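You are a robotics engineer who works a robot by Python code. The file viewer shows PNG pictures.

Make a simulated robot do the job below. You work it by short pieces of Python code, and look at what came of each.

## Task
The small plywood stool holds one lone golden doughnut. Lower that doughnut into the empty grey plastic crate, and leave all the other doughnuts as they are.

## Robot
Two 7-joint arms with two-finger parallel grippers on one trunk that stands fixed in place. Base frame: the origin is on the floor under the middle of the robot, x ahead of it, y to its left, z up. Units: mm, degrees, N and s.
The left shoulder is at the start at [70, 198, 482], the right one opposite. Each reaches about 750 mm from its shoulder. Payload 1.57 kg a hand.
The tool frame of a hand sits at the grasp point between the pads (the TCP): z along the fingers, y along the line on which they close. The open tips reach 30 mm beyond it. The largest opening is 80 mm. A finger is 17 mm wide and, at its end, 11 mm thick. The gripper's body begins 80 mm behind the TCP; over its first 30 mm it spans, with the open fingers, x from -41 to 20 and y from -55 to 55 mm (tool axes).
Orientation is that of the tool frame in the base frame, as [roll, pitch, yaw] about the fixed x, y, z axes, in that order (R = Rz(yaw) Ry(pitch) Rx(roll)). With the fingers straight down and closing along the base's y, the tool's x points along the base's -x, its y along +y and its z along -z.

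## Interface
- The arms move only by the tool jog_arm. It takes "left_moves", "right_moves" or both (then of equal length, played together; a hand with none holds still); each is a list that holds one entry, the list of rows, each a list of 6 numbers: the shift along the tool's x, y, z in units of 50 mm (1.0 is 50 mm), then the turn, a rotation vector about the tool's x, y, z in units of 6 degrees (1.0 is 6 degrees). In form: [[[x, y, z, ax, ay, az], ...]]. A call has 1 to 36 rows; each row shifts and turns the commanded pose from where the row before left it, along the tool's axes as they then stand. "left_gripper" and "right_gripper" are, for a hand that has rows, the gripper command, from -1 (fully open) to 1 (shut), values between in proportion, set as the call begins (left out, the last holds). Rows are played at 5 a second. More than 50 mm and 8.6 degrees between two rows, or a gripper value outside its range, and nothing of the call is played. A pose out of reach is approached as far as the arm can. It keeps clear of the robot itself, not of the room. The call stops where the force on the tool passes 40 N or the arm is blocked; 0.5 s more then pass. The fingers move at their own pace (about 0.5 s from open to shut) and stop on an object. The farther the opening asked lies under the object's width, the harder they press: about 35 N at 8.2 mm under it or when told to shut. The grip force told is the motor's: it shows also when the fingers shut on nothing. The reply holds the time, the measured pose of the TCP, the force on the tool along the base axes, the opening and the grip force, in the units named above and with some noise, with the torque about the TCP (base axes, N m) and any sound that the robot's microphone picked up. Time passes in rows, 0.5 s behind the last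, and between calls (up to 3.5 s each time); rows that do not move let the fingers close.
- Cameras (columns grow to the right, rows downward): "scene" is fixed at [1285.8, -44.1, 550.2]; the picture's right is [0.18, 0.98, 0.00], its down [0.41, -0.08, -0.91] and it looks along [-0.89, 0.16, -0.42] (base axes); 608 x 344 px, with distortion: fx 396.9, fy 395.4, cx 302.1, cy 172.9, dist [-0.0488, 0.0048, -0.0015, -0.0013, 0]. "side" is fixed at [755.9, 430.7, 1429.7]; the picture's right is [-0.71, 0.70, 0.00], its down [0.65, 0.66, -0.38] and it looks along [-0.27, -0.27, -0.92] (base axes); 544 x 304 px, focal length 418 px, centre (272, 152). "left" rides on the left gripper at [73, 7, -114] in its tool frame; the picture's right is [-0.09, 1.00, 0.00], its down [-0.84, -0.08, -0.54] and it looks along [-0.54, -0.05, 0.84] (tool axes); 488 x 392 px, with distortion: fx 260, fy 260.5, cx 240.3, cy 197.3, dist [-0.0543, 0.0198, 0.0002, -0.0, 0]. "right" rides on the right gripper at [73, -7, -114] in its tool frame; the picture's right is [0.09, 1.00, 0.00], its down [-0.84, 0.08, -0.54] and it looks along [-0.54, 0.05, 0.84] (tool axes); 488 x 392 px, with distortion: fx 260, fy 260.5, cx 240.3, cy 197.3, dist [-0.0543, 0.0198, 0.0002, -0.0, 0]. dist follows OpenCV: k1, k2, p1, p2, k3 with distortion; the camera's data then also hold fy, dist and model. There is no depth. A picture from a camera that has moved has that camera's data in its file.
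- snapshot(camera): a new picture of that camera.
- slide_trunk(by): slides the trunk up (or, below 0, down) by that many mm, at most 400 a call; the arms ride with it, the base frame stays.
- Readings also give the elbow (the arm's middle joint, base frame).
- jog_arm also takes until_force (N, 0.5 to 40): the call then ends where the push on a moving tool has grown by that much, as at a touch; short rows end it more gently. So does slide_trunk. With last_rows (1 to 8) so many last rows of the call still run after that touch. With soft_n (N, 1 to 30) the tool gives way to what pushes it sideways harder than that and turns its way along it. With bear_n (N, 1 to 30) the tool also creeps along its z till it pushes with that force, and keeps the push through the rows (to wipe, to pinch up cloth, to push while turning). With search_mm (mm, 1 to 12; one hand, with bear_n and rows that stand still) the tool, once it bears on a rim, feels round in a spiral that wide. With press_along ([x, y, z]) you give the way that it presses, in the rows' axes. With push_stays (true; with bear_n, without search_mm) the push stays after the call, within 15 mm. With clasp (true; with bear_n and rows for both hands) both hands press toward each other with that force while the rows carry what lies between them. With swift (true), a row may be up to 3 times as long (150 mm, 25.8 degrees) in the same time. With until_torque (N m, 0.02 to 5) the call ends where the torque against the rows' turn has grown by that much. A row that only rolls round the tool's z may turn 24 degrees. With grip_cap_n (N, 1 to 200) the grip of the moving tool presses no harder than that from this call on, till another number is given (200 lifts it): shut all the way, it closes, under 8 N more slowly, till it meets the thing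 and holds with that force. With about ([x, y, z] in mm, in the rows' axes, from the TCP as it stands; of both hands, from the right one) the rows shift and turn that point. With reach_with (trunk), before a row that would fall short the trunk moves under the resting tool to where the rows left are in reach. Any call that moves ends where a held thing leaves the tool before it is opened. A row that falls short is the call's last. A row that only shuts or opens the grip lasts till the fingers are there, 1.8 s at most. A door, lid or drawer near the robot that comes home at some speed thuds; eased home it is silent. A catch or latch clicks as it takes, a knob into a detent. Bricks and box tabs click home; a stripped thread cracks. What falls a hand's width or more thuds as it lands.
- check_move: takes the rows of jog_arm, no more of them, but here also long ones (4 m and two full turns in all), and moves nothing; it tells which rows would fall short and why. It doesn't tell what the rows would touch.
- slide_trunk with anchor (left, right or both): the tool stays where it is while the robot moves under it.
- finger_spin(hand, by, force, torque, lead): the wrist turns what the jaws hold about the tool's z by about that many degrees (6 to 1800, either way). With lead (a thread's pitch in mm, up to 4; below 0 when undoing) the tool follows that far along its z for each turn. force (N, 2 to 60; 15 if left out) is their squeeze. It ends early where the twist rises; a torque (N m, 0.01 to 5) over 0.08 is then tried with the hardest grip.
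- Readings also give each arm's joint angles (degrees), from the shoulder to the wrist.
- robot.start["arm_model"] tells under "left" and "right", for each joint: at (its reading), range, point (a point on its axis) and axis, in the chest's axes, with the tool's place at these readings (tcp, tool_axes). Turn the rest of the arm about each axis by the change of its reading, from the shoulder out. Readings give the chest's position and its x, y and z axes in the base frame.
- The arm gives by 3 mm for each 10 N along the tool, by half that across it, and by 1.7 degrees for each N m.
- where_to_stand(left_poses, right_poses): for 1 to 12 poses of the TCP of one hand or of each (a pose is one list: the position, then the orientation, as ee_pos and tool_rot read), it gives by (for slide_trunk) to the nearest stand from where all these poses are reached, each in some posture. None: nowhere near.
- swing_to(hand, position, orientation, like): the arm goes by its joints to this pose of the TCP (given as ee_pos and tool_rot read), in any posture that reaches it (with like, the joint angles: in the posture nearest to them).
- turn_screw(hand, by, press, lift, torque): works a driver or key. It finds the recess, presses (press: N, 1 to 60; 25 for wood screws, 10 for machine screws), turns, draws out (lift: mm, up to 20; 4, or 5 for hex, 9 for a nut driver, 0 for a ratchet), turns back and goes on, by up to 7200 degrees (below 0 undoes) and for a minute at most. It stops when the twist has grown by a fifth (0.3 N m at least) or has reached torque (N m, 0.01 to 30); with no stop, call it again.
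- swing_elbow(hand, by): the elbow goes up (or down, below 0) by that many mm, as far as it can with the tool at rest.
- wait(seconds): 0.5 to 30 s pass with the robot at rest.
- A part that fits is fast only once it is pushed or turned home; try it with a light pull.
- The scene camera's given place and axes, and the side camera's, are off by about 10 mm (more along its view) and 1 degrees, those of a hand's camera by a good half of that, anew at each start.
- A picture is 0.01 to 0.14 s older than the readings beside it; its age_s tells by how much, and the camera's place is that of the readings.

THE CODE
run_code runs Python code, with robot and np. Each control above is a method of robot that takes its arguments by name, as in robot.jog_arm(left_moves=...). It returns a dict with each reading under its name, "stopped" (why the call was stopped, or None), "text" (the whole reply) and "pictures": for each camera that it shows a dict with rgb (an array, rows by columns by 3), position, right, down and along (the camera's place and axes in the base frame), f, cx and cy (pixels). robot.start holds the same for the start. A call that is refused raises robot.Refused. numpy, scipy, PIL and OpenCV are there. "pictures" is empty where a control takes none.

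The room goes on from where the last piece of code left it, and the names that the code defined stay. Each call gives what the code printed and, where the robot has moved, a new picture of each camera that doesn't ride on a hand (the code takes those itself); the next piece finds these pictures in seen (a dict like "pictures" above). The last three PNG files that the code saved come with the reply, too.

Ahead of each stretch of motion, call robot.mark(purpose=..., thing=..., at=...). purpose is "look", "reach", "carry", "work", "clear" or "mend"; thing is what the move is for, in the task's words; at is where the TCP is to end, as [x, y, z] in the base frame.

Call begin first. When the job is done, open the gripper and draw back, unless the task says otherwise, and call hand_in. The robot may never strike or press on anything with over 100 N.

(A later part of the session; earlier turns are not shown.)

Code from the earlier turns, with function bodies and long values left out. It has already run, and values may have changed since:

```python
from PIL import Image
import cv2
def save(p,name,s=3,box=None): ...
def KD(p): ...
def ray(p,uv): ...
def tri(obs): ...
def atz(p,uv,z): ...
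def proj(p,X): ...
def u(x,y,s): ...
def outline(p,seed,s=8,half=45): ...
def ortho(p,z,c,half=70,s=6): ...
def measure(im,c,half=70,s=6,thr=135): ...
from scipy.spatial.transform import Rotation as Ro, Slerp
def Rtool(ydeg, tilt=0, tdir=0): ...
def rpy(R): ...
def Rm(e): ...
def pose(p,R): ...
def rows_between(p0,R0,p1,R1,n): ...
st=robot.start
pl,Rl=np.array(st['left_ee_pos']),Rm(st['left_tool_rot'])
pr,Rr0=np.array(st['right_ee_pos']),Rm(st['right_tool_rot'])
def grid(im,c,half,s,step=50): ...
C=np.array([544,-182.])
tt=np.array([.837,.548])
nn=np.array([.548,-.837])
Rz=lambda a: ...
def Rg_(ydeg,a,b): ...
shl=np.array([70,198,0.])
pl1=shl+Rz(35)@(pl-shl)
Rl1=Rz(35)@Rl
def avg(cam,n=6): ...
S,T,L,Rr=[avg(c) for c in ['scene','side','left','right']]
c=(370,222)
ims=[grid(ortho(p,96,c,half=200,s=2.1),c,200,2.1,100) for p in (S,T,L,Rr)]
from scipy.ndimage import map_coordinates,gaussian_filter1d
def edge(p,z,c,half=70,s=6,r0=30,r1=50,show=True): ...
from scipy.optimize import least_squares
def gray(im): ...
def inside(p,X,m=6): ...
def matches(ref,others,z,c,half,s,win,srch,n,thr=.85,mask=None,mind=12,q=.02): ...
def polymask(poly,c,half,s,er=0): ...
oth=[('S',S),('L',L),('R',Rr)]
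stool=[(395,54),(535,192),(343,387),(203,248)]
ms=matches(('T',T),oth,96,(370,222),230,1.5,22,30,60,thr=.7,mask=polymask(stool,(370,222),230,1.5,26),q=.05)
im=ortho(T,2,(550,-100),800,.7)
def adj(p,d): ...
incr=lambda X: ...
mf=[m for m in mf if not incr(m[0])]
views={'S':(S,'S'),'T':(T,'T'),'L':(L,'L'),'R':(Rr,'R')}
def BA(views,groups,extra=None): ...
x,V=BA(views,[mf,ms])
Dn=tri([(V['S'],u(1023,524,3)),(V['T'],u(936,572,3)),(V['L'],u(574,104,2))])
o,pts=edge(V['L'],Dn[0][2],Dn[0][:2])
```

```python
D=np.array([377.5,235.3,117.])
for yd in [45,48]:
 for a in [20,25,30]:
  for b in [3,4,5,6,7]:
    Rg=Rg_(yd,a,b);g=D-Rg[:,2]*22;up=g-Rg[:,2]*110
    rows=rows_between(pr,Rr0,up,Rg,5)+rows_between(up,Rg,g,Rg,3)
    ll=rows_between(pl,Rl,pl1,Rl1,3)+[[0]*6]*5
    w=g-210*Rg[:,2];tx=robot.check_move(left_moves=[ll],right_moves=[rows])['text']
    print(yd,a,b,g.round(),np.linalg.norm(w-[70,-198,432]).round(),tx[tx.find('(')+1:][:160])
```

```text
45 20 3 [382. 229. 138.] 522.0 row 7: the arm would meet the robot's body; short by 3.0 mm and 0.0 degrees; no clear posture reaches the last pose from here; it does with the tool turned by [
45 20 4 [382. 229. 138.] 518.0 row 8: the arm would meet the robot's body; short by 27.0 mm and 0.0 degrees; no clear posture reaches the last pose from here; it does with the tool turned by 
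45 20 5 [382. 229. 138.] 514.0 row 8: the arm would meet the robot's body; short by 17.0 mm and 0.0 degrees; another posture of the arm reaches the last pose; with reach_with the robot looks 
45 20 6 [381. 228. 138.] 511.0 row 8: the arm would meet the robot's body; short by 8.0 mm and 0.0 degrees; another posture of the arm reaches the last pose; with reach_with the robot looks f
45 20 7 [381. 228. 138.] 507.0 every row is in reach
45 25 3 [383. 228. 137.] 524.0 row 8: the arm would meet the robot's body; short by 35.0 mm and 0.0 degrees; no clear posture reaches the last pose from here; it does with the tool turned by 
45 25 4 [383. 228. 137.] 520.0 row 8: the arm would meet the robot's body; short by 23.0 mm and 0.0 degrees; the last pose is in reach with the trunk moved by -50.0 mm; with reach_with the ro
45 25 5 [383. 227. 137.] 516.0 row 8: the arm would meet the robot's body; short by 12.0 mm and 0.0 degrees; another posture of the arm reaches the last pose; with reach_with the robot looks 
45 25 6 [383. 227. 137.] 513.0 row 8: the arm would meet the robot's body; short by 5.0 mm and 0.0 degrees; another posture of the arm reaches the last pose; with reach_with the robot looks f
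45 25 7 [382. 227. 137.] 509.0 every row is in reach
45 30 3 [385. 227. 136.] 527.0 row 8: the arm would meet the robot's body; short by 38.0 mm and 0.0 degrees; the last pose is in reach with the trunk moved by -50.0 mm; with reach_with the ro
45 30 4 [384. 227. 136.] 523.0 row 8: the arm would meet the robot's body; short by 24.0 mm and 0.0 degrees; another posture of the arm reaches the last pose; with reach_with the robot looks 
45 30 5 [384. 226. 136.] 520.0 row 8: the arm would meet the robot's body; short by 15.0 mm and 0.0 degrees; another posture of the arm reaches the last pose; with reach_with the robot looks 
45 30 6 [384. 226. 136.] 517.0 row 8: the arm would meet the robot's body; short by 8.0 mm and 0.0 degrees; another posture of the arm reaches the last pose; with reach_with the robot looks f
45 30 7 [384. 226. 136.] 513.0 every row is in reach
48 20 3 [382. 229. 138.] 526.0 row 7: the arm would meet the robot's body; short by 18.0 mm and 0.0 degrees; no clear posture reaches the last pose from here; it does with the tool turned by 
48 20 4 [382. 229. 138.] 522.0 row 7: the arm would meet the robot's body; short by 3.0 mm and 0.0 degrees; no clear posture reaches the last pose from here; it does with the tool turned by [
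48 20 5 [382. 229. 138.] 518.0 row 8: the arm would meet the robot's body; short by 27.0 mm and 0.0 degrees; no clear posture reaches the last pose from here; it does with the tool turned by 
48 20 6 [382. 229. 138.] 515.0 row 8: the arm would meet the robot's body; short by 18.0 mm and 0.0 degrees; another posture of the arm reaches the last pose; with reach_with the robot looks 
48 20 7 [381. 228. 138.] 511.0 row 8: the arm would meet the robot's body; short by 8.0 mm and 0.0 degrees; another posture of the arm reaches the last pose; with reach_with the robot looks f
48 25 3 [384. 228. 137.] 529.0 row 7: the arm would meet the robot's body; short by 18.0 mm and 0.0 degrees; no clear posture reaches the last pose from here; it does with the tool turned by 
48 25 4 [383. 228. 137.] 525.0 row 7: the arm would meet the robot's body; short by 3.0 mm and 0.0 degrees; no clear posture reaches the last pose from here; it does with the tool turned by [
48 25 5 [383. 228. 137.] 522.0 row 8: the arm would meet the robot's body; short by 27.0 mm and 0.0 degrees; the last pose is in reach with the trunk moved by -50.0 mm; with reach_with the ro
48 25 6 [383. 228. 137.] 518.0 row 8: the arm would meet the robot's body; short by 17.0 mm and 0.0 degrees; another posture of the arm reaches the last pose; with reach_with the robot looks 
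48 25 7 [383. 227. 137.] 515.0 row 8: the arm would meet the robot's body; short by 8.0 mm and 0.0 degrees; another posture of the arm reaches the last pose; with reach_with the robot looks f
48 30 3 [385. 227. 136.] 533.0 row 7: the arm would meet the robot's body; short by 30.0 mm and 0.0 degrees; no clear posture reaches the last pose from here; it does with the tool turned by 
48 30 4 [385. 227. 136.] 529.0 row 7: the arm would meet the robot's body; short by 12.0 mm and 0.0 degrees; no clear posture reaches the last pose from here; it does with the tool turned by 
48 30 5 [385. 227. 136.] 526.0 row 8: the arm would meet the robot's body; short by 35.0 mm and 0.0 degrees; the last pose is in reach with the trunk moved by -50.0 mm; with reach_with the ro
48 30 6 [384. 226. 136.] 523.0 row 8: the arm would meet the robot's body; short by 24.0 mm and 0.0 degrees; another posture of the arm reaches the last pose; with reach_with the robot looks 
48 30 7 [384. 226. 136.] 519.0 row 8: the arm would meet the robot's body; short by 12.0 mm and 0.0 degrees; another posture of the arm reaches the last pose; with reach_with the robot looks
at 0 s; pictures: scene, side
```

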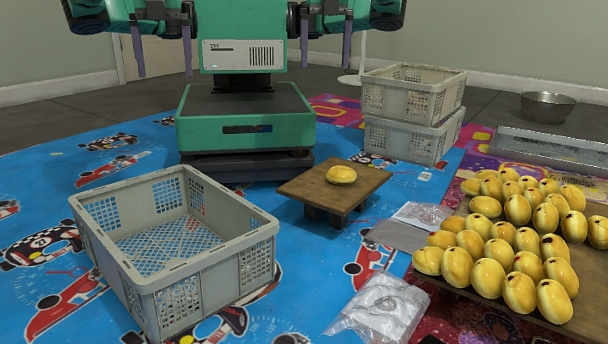

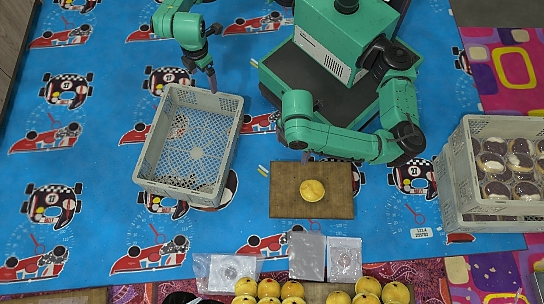

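```python
robot.mark(purpose='reach',thing='golden doughnut on the small plywood stool',at=[443,-169,373])
r=robot.slide_trunk(by=-54);print(r['text'])
cur=r
L1,R1=avg('left'),avg('right')
def now(r): return np.array(r['left_ee_pos']),Rm(r['left_tool_rot']),np.array(r['right_ee_pos']),Rm(r['right_tool_rot'])
pl,Rl,pr,Rr0=now(r);pl1=shl+Rz(35)@(pl-shl);Rl1=Rz(35)@Rl
for yd in [45,48]:
 for a in [22,26,30]:
  for b in [3,4,5,6,7]:
    Rg=Rg_(yd,a,b);g=D-Rg[:,2]*22;up=g-Rg[:,2]*110
    rows=rows_between(pr,Rr0,up,Rg,5)+rows_between(up,Rg,g,Rg,3)
    ll=rows_between(pl,Rl,pl1,Rl1,3)+[[0]*6]*5
    w=g-210*Rg[:,2];tx=robot.check_move(left_moves=[ll],right_moves=[rows])['text']
    print(yd,a,b,g.round(),np.linalg.norm(w-[70,-198,428]).round(),tx[tx.find('(')+1:][:130])
```

```text
time: 1.2
left_ee_pos: [418.6, 166.0, 384.0]
left_tool_rot: [-180.0, -0.1, 179.9]
left_ft_force: [-0.5, 0.8, -0.3]
left_moment: [0.0, 0.0, 0.01]
left_finger_gap: 80.0
left_finger_force: 0.1
left_joint angles: [100.4, 47.5, -72.3, 88.8, -82.9, 115.3, -136.0]
left_elbow: [251.8, 365.9, 469.6]
right_ee_pos: [444.2, -167.7, 372.8]
right_tool_rot: [180.0, -0.1, -180.0]
right_ft_force: [-0.2, 0.7, 0.2]
right_moment: [-0.02, -0.01, 0.0]
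right_finger_gap: 80.0
right_finger_force: 0.0
right_joint angles: [97.1, 44.9, -70.2, 83.1, -87.7, 115.2, -140.4]
right_elbow: [263.3, -354.7, 462.5]
trunk travel left (down, up): [-1.0, 939.0]
chest position: [2.1, 0.0, 426.3]
chest axes: [[1.0, 0.0, -0.0029], [0.0, 1.0, 0.0], [0.0029, 0.0, 1.0]]
45 22 3 [383. 229. 137.] 522.0 every row is in reach
45 22 4 [382. 228. 137.] 518.0 every row is in reach
45 22 5 [382. 228. 137.] 514.0 every row is in reach
45 22 6 [382. 228. 137.] 511.0 every row is in reach
45 22 7 [382. 228. 137.] 507.0 every row is in reach
45 26 3 [384. 228. 137.] 523.0 every row is in reach
45 26 4 [383. 228. 137.] 520.0 every row is in reach
45 26 5 [383. 227. 137.] 516.0 every row is in reach
45 26 6 [383. 227. 137.] 513.0 every row is in reach
45 26 7 [383. 227. 137.] 509.0 every row is in reach
45 30 3 [385. 227. 136.] 526.0 every row is in reach
45 30 4 [384. 227. 136.] 522.0 every row is in reach
45 30 5 [384. 226. 136.] 519.0 every row is in reach
45 30 6 [384. 226. 136.] 516.0 every row is in reach
45 30 7 [384. 226. 136.] 512.0 every row is in reach
48 22 3 [383. 229. 137.] 526.0 row 8: the arm would meet the robot's body; short by 12.0 mm and 0.0 degrees; no clear posture reaches the last pose from here; it
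48 22 4 [383. 229. 137.] 522.0 every row is in reach
48 22 5 [382. 228. 137.] 519.0 every row is in reach
48 22 6 [382. 228. 137.] 515.0 every row is in reach
48 22 7 [382. 228. 137.] 512.0 every row is in reach
48 26 3 [384. 228. 137.] 529.0 row 8: the arm would meet the robot's body; short by 9.0 mm and 0.0 degrees; no clear posture reaches the last pose from here; it 
48 26 4 [384. 228. 137.] 525.0 every row is in reach
48 26 5 [384. 228. 137.] 522.0 every row is in reach
48 26 6 [383. 227. 137.] 518.0 every row is in reach
48 26 7 [383. 227. 137.] 515.0 every row is in reach
48 30 3 [385. 227. 136.] 532.0 row 8: the arm would meet the robot's body; short by 11.0 mm and 0.0 degrees; no clear posture reaches the last pose from here; it
48 30 4 [385. 227. 136.] 528.0 every row is in reach
48 30 5 [385. 227. 136.] 525.0 every row is in reach
48 30 6 [384. 226. 136.] 522.0 every row is in reach
48 30 7 [384. 226. 136.] 518.0 every row is in reach
at 1 s; pictures: scene, side
```

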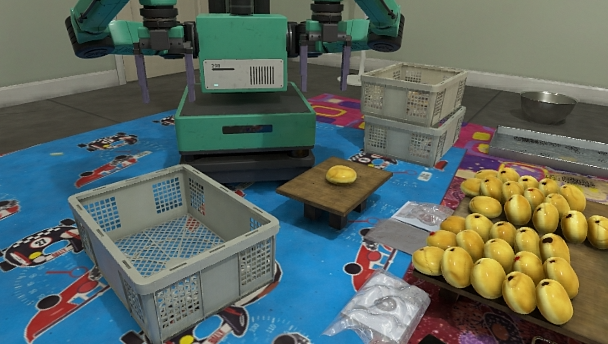

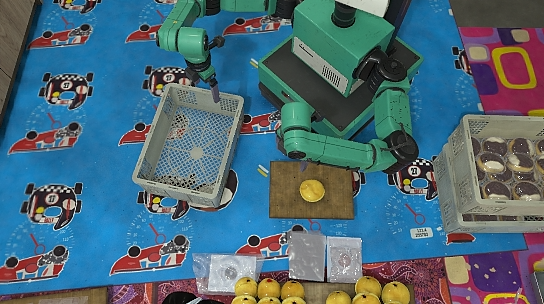

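```python
from math import comb
def to_rows(p,R,poses):
    rows=[];p=np.array(p,float)
    for pn,Rn in poses:
        rows.append([float(v) for v in list(R.T@(pn-p)/50)+list(np.degrees(Ro.from_matrix(R.T@Rn).as_rotvec())/6)]);p,R=pn,Rn
    return rows
ease=lambda t:t*t*(3-2*t)
def bez(ctrl,R0,R1,n,rs=0,re=1):
    ctrl=np.array(ctrl,float);k=len(ctrl)-1;ts=np.linspace(0,1,400)
    B=sum(comb(k,i)*((1-ts)**(k-i)*ts**i)[:,None]*ctrl[i] for i in range(k+1))
    s=np.r_[0,np.cumsum(np.linalg.norm(np.diff(B,axis=0),axis=1))];s/=s[-1]
    sl=Slerp([0,1],Ro.from_matrix([R0,R1]));out=[]
    for i in range(1,n+1):
        e=ease(i/n);out.append((np.array([np.interp(e,s,B[:,j]) for j in range(3)]),sl(np.clip((e-rs)/(re-rs),0,1)).as_matrix()))
    return out
def mx(rows): a=np.array(rows);return (np.linalg.norm(a[:,:3],axis=1).max()*50).round(1),(np.linalg.norm(a[:,3:],axis=1).max()*6).round(1)
Rg=Rg_(47,24,5);g=D-Rg[:,2]*22;up=g-Rg[:,2]*65
path=bez([pr,pr+[25,170,-30],up-Rg[:,2]*110,up],Rr0,Rg,18,0,.9)
rows=to_rows(pr,Rr0,path)
lp=[(shl+Rz(35*ease(min(1,i/10)))@(pl-shl),Rz(35*ease(min(1,i/10)))@Rl) for i in range(1,19)]
ll=to_rows(pl,Rl,lp)
print(mx(rows),mx(ll),[round(float(np.linalg.norm((a[0]-b[0])[:2]))) for a,b in zip(path,lp)])
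ck=robot.check_move(left_moves=[ll+[[0]*6]*2],right_moves=[rows+rows_between(up,Rg,g,Rg,2)])['text'];print(ck)
if ck.startswith('every'):
    robot.mark(purpose='reach',thing='golden doughnut on the small plywood stool',at=up.round().tolist())
    r=robot.jog_arm(left_moves=[ll],right_moves=[rows],right_gripper=-1);print(r['text'],up,rpy(Rg))
    L2,R2=avg('left'),avg('right');save(R2,'a.png',3);save(L2,'b.png',2)
```

```text
(np.float64(36.1), np.float64(4.4)) (np.float64(31.6), np.float64(5.2)) [337, 342, 350, 357, 362, 364, 360, 350, 331, 303, 271, 242, 217, 197, 183, 174, 169, 167]
every row is in reach
time: 5.8
left_ee_pos: [372.3, 372.0, 382.3]
left_tool_rot: [-180.0, 0.1, -144.9]
left_ft_force: [-0.4, 0.4, -0.2]
left_moment: [0.01, 0.01, -0.04]
left_finger_gap: 80.0
left_finger_force: 0.1
left_joint angles: [133.8, 80.9, -107.7, 89.5, -83.3, 115.5, -135.8]
left_elbow: [122.8, 443.0, 466.3]
right_ee_pos: [397.4, 203.9, 196.9]
right_tool_rot: [174.3, -23.7, 139.0]
right_ft_force: [0.3, -0.5, 0.5]
right_moment: [0.04, 0.01, 0.0]
right_finger_gap: 80.0
right_finger_force: 0.0
right_joint angles: [83.0, -12.3, -92.8, 42.9, -70.2, 76.2, -86.5]
right_elbow: [306.9, -117.9, 397.7]
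left joints allow a turn about the tool's z of: [30.0, -300.0]
right joints allow a turn about the tool's z of: [260.0, -80.0]
trunk travel left (down, up): [-1.0, 939.0]
chest position: [0.6, 0.7, 428.6]
chest axes: [[1.0, 0.0, -0.0024], [0.0, 1.0, -0.0018], [0.0024, 0.0018, 1.0]] [398.6555412  206.10065621 196.1760153 ] [174.52956603 -23.90296433 139.22220407]
at 6 s; pictures: scene, side, a.png, b.png
```

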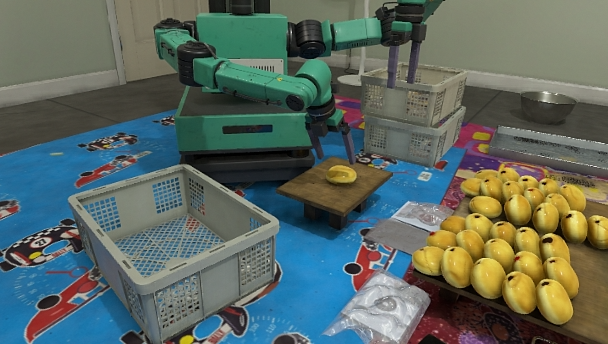

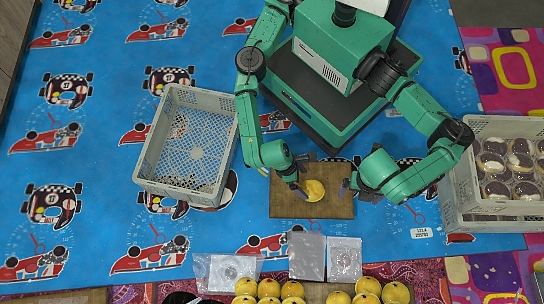

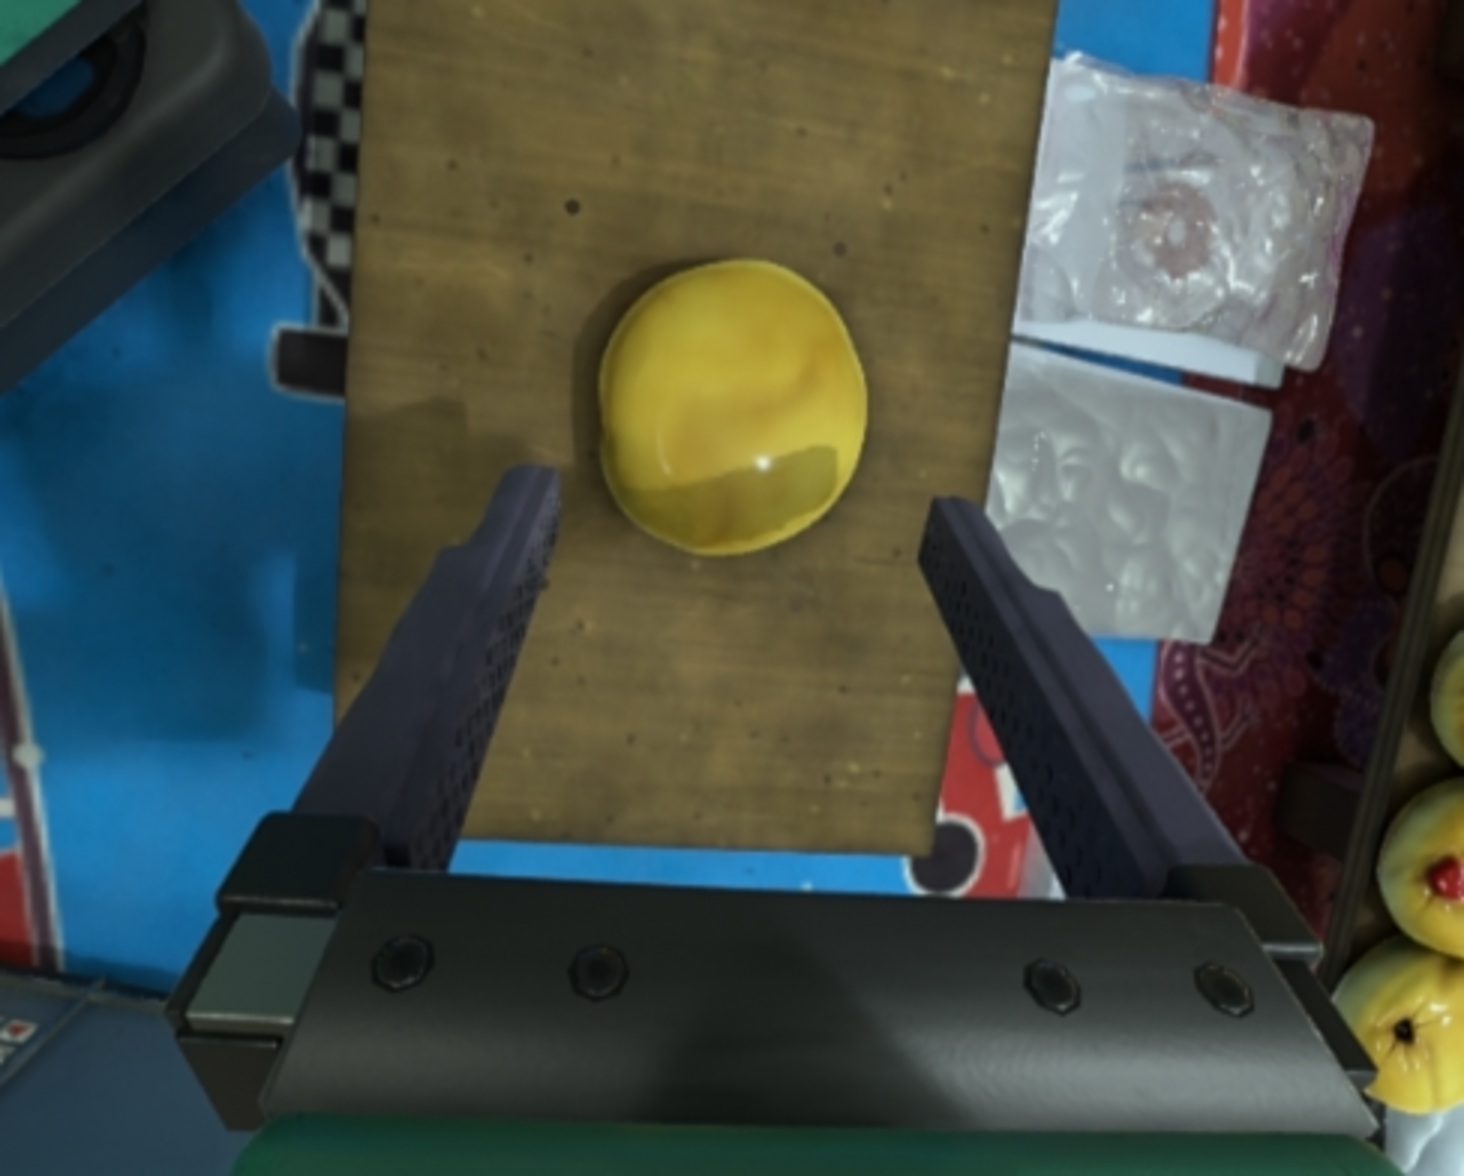

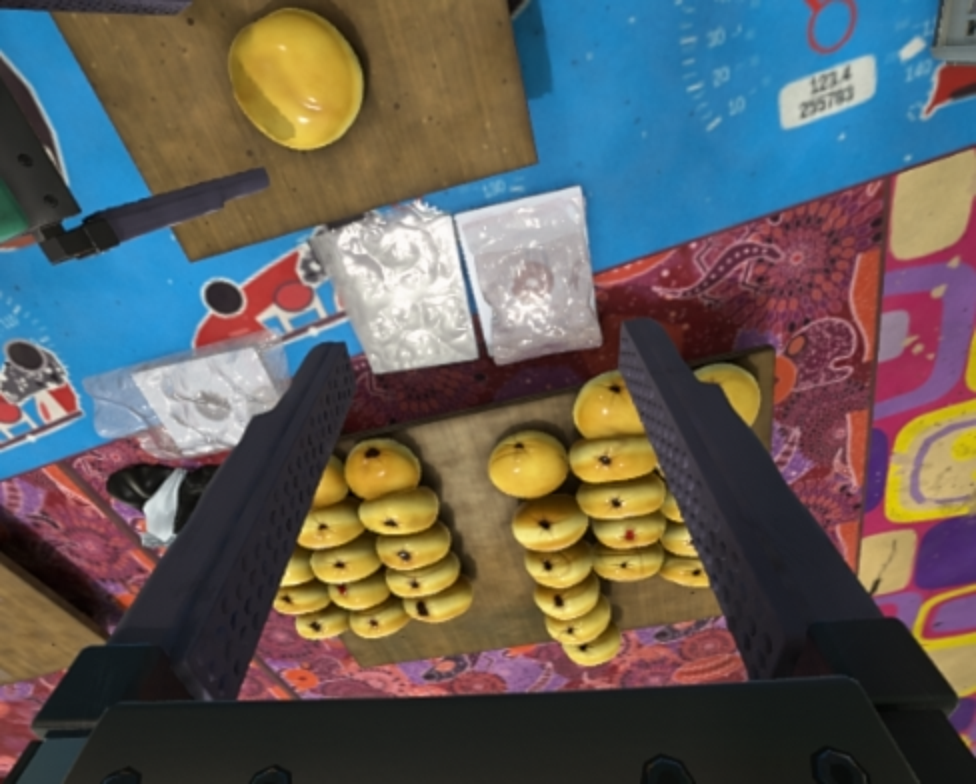

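```python
cur=r
views.update({'L1':(L1,'L'),'R1':(R1,'R'),'L2':(L2,'L'),'R2':(R2,'R')})
ci={'S':0,'T':6,'L':12,'R':18}
V={v:adj(p,x[ci[c_]:ci[c_]+6]) for v,(p,c_) in views.items()}
oth=[(v,V[v]) for v in V if v!='T']
mf=[m for m in matches(('T',V['T']),oth,2,(500,0),850,.7,14,10,700,thr=.9) if not incr(m[0])]
stool=[(398,58),(537,197),(343,394),(204,255)]
mk=polymask(stool,(370,222),230,2.5,22);cv2.circle(mk,(int((235-222+230)*2.5),int((377-370+230)*2.5)),int(56*2.5),0,-1)
ms=matches(('R2',V['R2']),[(v,V[v]) for v in V if v!='R2'],100.6,(370,222),230,2.5,20,18,120,thr=.78,mask=mk,q=.0005,mind=20)
mf2=matches(('R2',V['R2']),[(v,V[v]) for v in V if v!='R2'],2,(370,222),400,1,18,10,80,thr=.9)
print(len(mf),len(ms),len(mf2),{k:sum(any(n==k for n,_ in ob) for _,ob in ms) for k in V})
x,V=BA(views,[mf+mf2,ms])
rs=[robot.snapshot(camera='right') for _ in range(2)];print(rs[0].keys())
_,_,pr,Rr0=now(cur)
def overlay(p,pr,R,name,box=(130,70,380,310),s=6):
    im=np.array(Image.fromarray(p['rgb']).crop(box).resize(((box[2]-box[0])*s,(box[3]-box[1])*s),Image.BICUBIC))
    im=(255*(im/255.)**.65).astype(np.uint8)
    for y in(-40,40):
        for x_ in(-8.5,8.5):
            for z in range(-60,31,5):
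                q=(proj(p,pr+R@[x_,y,z])[0]-box[:2]+.5)*s-.5;cv2.circle(im,(int(round(q[0])),int(round(q[1]))),2,(255,0,0),-1)
    Image.fromarray(im).save(name)
overlay(V['R2'],pr,Rr0,'a.png')
o,pts=edge(V['R2'],117,D[:2]);Image.fromarray(o).save('b.png')
Q=(np.c_[pts,np.full(len(pts),117)]-pr)@Rr0;print(Q.min(0),Q.max(0))
```

```text
205 90 17 {'S': 41, 'T': 80, 'L': 57, 'R': 32, 'L1': 55, 'R1': 25, 'L2': 48, 'R2': 90}
median res 0.04 z [  1.2 100.3] [1.7 1.6]
S [-0.19 -6.94 -5.02 -0.24  0.42 -1.16] [1.82 1.65 1.55 0.03 0.09 0.04]
T [ -0.5    4.19 -13.82   0.03   0.16  -0.23] [1.75 1.59 2.23 0.05 0.07 0.09]
L [ 0.21 -2.25  4.46  0.12 -0.25 -0.4 ] [0.82 0.98 1.49 0.07 0.08 0.1 ]
R [ -5.86   1.65 -11.21   0.07   0.67   0.65] [0.86 0.81 1.63 0.07 0.08 0.1 ]
dict_keys(['stopped', 'text', 'taken', 'pictures'])
centre [376.6 235.5] [375.4 235. ] [(0, 79.6), (5, 79.4), (10, 79.4), (15, 79.1), (20, 78.8), (25, 78.8), (30, 78.4), (35, 78.0), (40, 77.8), (45, 77.4), (50, 77.0), (55, 77.9), (60, 78.8), (65, 79.5), (90, 83.0), (120, 84.1), (135, 83.1), (150, 80.9)]
[-35.57072995 -37.04424953  71.39530284] [ 39.95960098  39.93540381 106.01803168]
at 6 s; pictures: a.png, b.png
```

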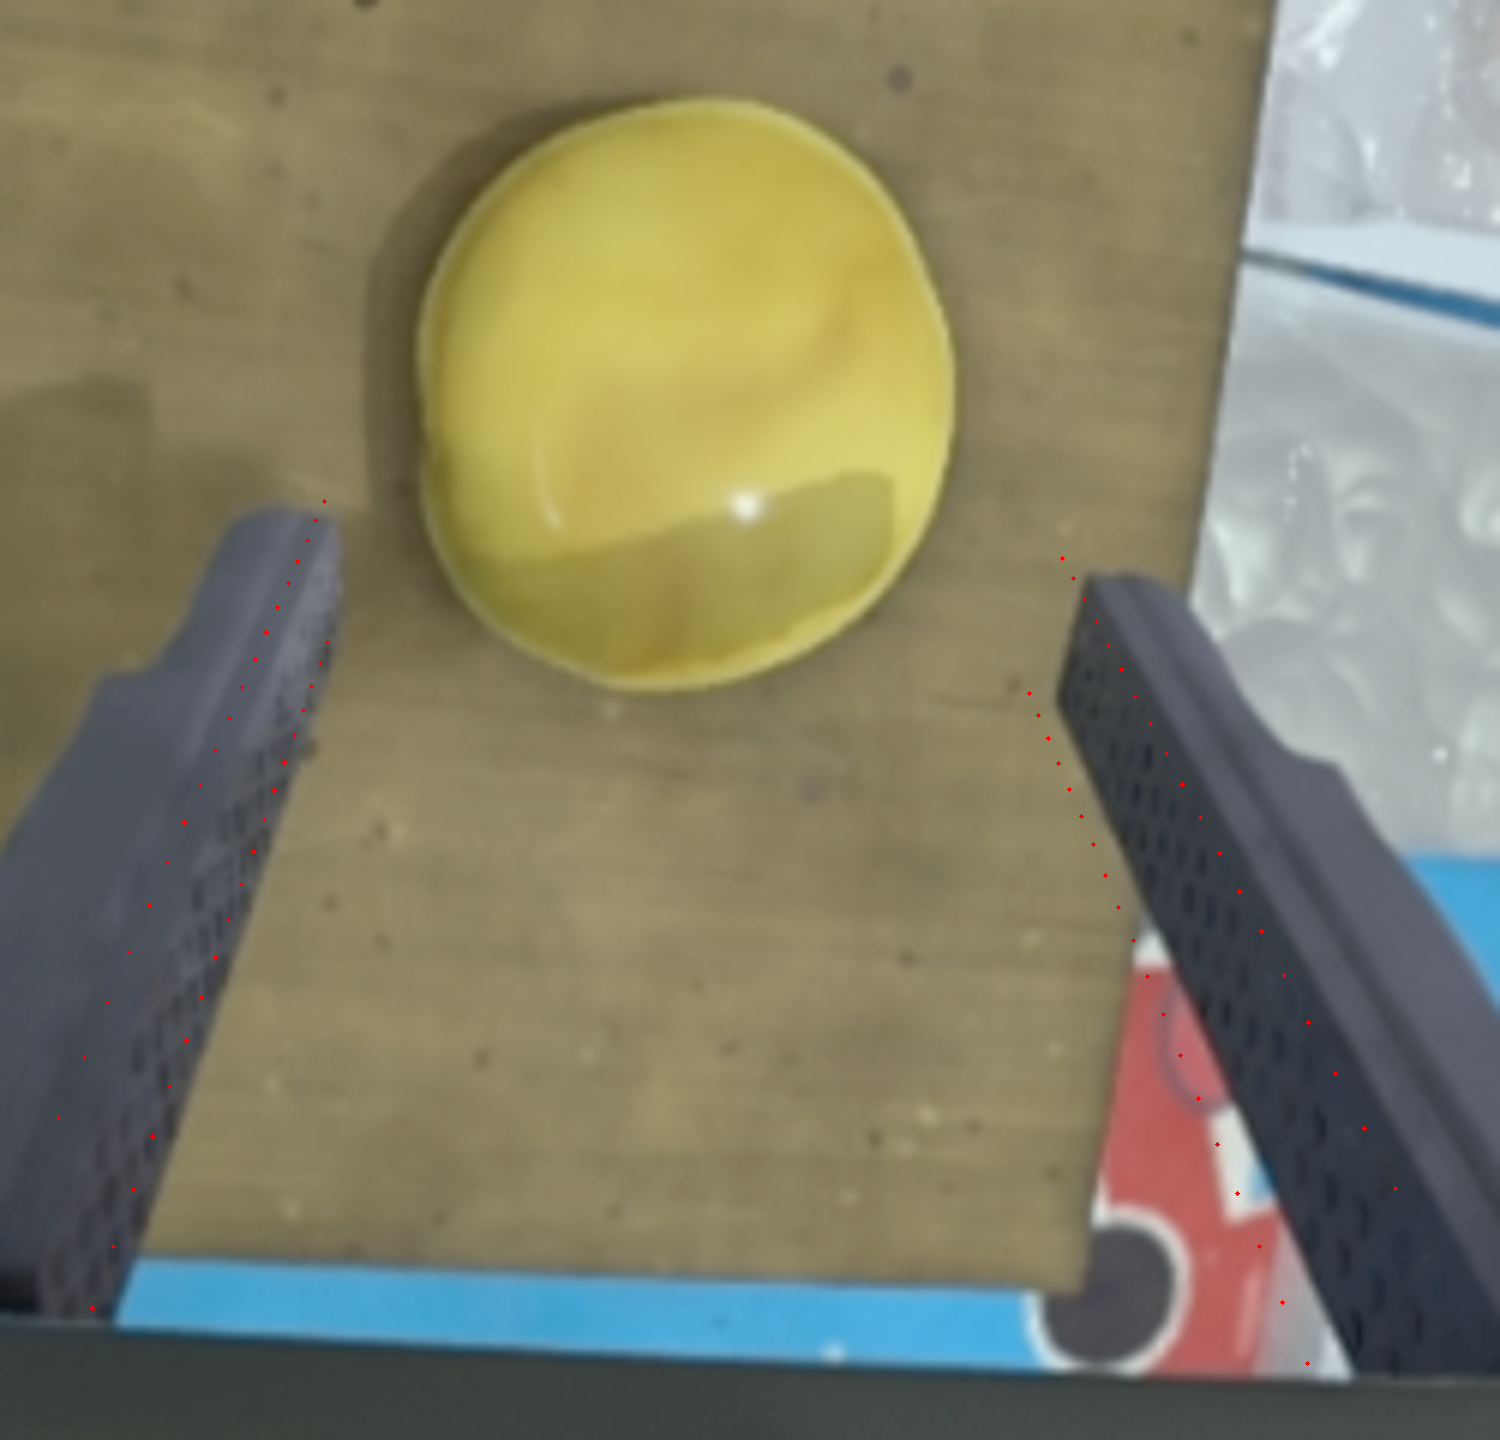

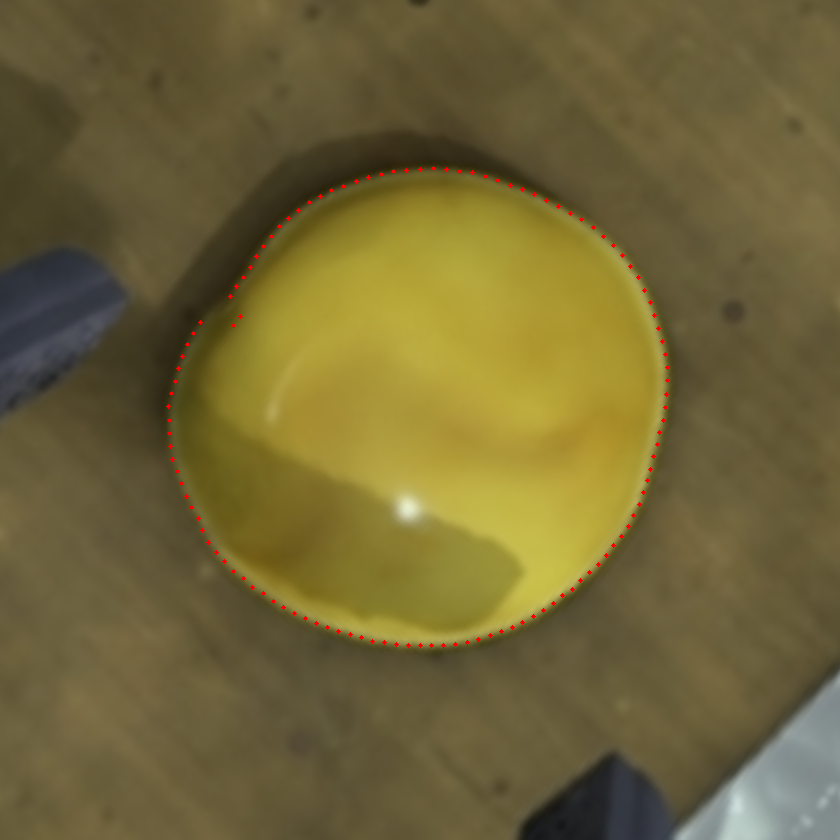

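```python
print((R2['position']-pr)@Rr0,(Rr['position']-np.array(st['right_ee_pos']))@Rm(st['right_tool_rot']))
ub=lambda a,b:np.array(u(a,b,6))+[130,70]
FP=[((8.5,40,30),ub(1088,574)),((-8.5,40,30),ub(1057,703)),((8.5,-40,30),ub(339,516)),((-8.5,-40,30),ub(340,645))]
FL=[(40,ub(1355,1378)),(-40,ub(117,1322))]
def extra(x):
    q=adj(R2,x[18:24]);r=[]
    for X,uv in FP:
        e=proj(q,pr+Rr0@X)[0]-uv;r+=[e[0]/.4,e[1]/1.5]
    ys=[]
    for y,uv in FL:
        o,d=ray(q,uv);o=(o-pr)@Rr0;d=d@Rr0;ys.append((o+d*(-8.5-o[0])/d[0])[1])
    r.append((ys[0]+ys[1])/2/.3)
    return np.array(r)
print(extra(x))
x,V=BA(views,[mf+mf2,ms],extra);print(extra(x))
overlay(V['R2'],pr,Rr0,'a.png')
E={}
for z in [114,117,120,123]:
  print('z',z)
  for v in ['R2','L1','L2','T']:
    import io,contextlib
    with contextlib.redirect_stdout(io.StringIO()): o,pts=edge(V[v],z,D[:2])
    Q=(np.c_[pts,np.full(len(pts),z)]-pr)@Rr0
    if v=='R2':
        q0=adj(R2,x[18:24]);B=lambda p:np.stack([p['right'],p['down'],p['along']],1)
        W=(np.c_[pts,np.full(len(pts),z)]-V[v]['position'])@B(V[v])@B(q0).T+q0['position'];Q2=(W-pr)@Rr0
        print('  rel hand',Q2.min(0).round(1),Q2.max(0).round(1),Q2.mean(0).round(1))
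    print('  ',v,Q.min(0).round(1),Q.max(0).round(1))
```

```text
[  72.3014988    -5.43672691 -114.3990615 ] [  72.19815964   -6.3        -113.47416334]
[-12.17739053  -1.66977697 -12.93379468  -1.04153817  -7.73778821
  -1.62128822  -6.5490463   -0.24615944   8.83897137]
median res 0.04 z [-2.4 96.9] [0.9 0.8]
S [ 0.37 -3.98 -4.97 -0.24  0.3  -1.21] [1.44 0.9  1.39 0.03 0.08 0.04]
T [ -0.38   4.49 -12.08   0.04   0.11  -0.36] [1.7  1.23 1.86 0.05 0.07 0.08]
L [-1.06 -4.42  6.5   0.13 -0.19 -0.51] [0.56 0.68 0.67 0.07 0.08 0.09]
R [-8.42  0.59 -8.5   0.08  0.71  0.55] [0.24 0.45 0.53 0.07 0.07 0.09]
[ 0.161733   -0.84208221 -1.52962625 -0.03778029 -0.00372059 -1.06011603
  0.69197138  0.5376003   0.64265784]
z 114
  rel hand [-36.1 -39.   74.3] [ 39.4  37.9 108.8] [ 0.9  0.1 91.4]
   R2 [-37.1 -38.8  73.9] [ 38.4  38.2 108.4]
   L1 [-37.2 -39.3  73.8] [ 38.1  37.9 108.3]
   L2 [-38.6 -47.1  73.3] [ 38.6  37.5 108.3]
   T [-37.  -39.3  73.9] [ 39.2  38.  108.6]
z 117
  rel hand [-34.6 -38.7  71.7] [ 39.9  37.2 105.6] [ 2.   0.2 88.6]
   R2 [-35.6 -38.5  71.2] [ 38.9  37.5 105.3]
   L1 [-35.8 -39.2  71.1] [ 39.   37.2 105.3]
   L2 [-36.3 -46.6  71.1] [ 40.2  37.8 105.9]
   T [-36.  -37.3  71.2] [ 40.   39.1 105.7]
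z 120
  rel hand [-33.1 -38.4  69. ] [ 40.3  36.6 102.5] [ 3.1  0.2 85.7]
   R2 [-34.1 -38.1  68.6] [ 39.3  36.8 102.2]
   L1 [-34.4 -39.1  68.4] [ 39.7  36.7 102.3]
   L2 [-33.9 -46.5  68.9] [ 42.1  37.8 103.4]
   T [-35.1 -36.2  68.5] [ 40.8  40.2 103. ]
z 123
  rel hand [-31.7 -38.1  66.3] [40.8 35.8 99.4] [ 4.2  0.3 83. ]
   R2 [-32.6 -37.8  65.9] [39.8 36.1 99.1]
   L1 [-33.2 -39.   65.7] [40.4 36.1 99.3]
   L2 [-31.5 -46.2  66.7] [ 43.9  38.2 100.9]
   T [-34.1 -35.2  65.7] [ 41.6  41.3 100.1]
at 6 s; pictures: a.png
```

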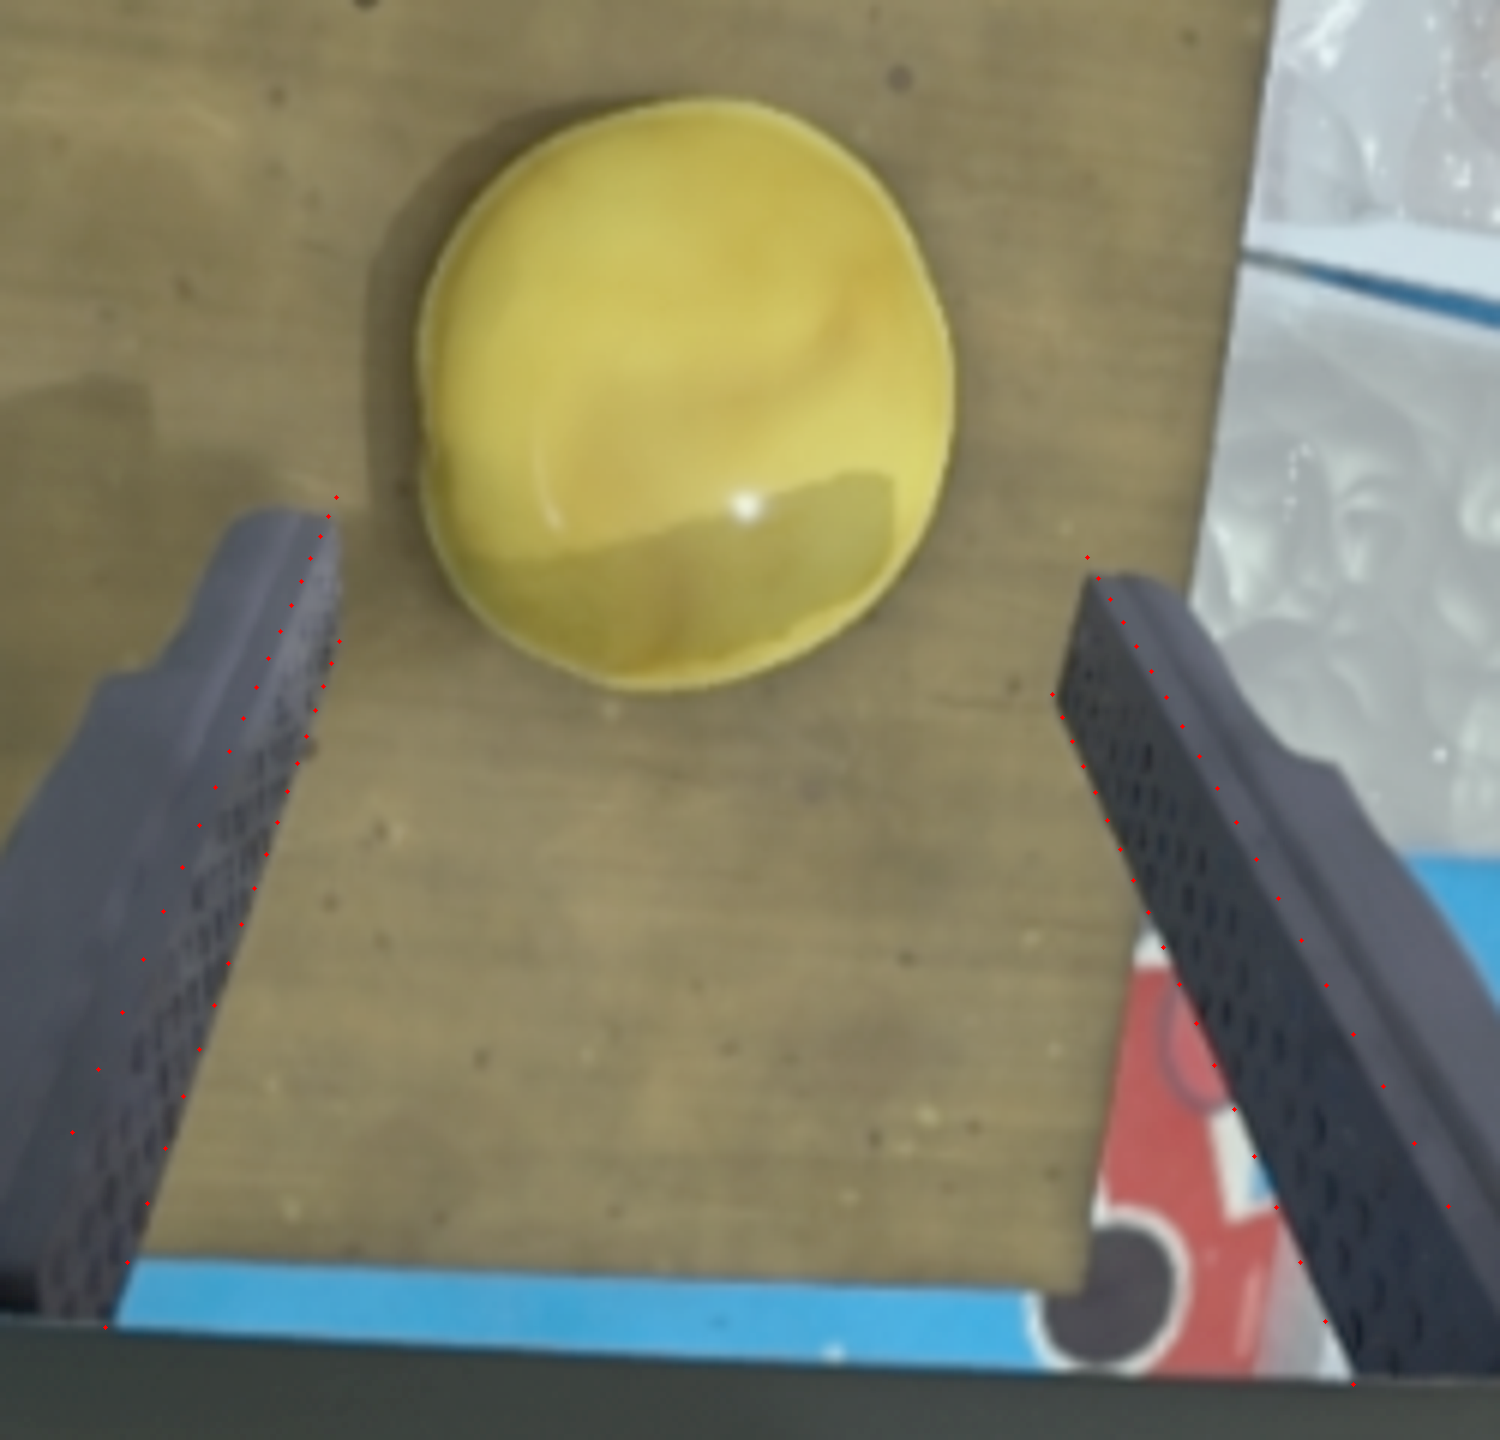

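```python
def line(d,n,e=True):
    t=np.arange(n+1)/n;w=np.diff(ease(t) if e else t);return [[float(v) for v in np.array(d)*k/50]+[0,0,0] for k in w]
d=[1,-.6,46]
robot.mark(purpose='reach',thing='golden doughnut on the small plywood stool',at=(pr+Rr0@[1,-.6,68]).round().tolist())
r=robot.jog_arm(right_moves=[line(d,5)]);print(r['text'])
pr2,Rr2=pr,Rr0
_,_,pr3,Rr3=now(r);print((pr3-pr2)@Rr2)
R3,L3=avg('right'),avg('left')
q3=adj(R3,x[18:24]);overlay(q3,pr3,Rr3,'a.png');save(L3,'b.png',6,(50,0,270,130))
print((R3['position']-pr3)@Rr3)
for z in [111,114,117]:
    o,pts=edge(q3,z,D[:2],r1=45);Q=(np.c_[pts,np.full(len(pts),z)]-pr3)@Rr3;print(z,Q.min(0).round(1),Q.max(0).round(1),Q.mean(0).round(1))
Image.fromarray(o).save('c.png')
```

```text
time: 7.2
left_ee_pos: [372.3, 372.0, 382.2]
left_tool_rot: [-180.0, 0.1, -144.9]
left_ft_force: [0.6, -0.4, -0.1]
left_moment: [0.01, -0.01, 0.01]
left_finger_gap: 80.0
left_finger_force: 0.0
left_joint angles: [133.8, 80.9, -107.7, 89.5, -83.3, 115.5, -135.8]
left_elbow: [122.8, 443.0, 466.3]
right_ee_pos: [385.5, 219.8, 155.7]
right_tool_rot: [174.4, -23.7, 139.1]
right_ft_force: [0.3, 0.2, -0.6]
right_moment: [-0.02, 0.0, 0.03]
right_finger_gap: 80.0
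right_finger_force: 0.1
right_joint angles: [78.0, -16.7, -95.4, 37.8, -71.7, 72.3, -88.2]
right_elbow: [296.2, -98.7, 379.3]
right joints allow a turn about the tool's z of: [260.0, -80.0]
trunk travel left (down, up): [-1.0, 939.0]
chest position: [0.7, 0.7, 428.6]
chest axes: [[1.0, 0.0, -0.0025], [0.0, 1.0, -0.0019], [0.0025, 0.0019, 1.0]]
[ 1.21494416 -0.34978684 45.71937838]
[  71.89674969   -6.07769304 -114.06252247]
centre [376. 235.] [374.  233.2] [(0, 80.7), (5, 80.6), (10, 80.5), (15, 80.3), (20, 80.3), (25, 80.1), (30, 79.8), (35, 79.4), (40, 78.8), (45, 78.2), (50, 77.9), (55, 78.2), (60, 79.6), (65, 80.6), (90, 84.0), (120, 84.7), (135, 84.3), (150, 82.0)]
111 [-40.1 -39.7  30.7] [36.6 38.1 65.7] [-2.3  0.6 48.1]
centre [376.1 235. ] [374.8 232.8] [(0, 81.7), (5, 83.4), (10, 84.9), (15, 85.9), (20, 86.7), (25, 87.1), (30, 87.0), (35, 86.6), (40, 86.0), (45, 85.3), (50, 84.3), (55, 84.0), (60, 83.9), (65, 83.2), (90, 82.8), (120, 83.5), (135, 83.0), (150, 80.7)]
114 [-38.2 -39.2  28.2] [37.3 45.5 62.6] [-1.1  0.9 45.3]
centre [376.1 234.9] [375.5 232.5] [(0, 82.5), (5, 84.0), (10, 85.4), (15, 86.3), (20, 86.9), (25, 87.1), (30, 86.8), (35, 86.1), (40, 85.1), (45, 84.3), (50, 83.5), (55, 83.3), (60, 83.4), (65, 82.9), (90, 81.3), (120, 82.0), (135, 81.6), (150, 79.4)]
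117 [-36.4 -38.8  25.7] [37.9 44.9 59.6] [ 0.   1.1 42.6]
at 7 s; pictures: scene, side, a.png, b.png, c.png
```

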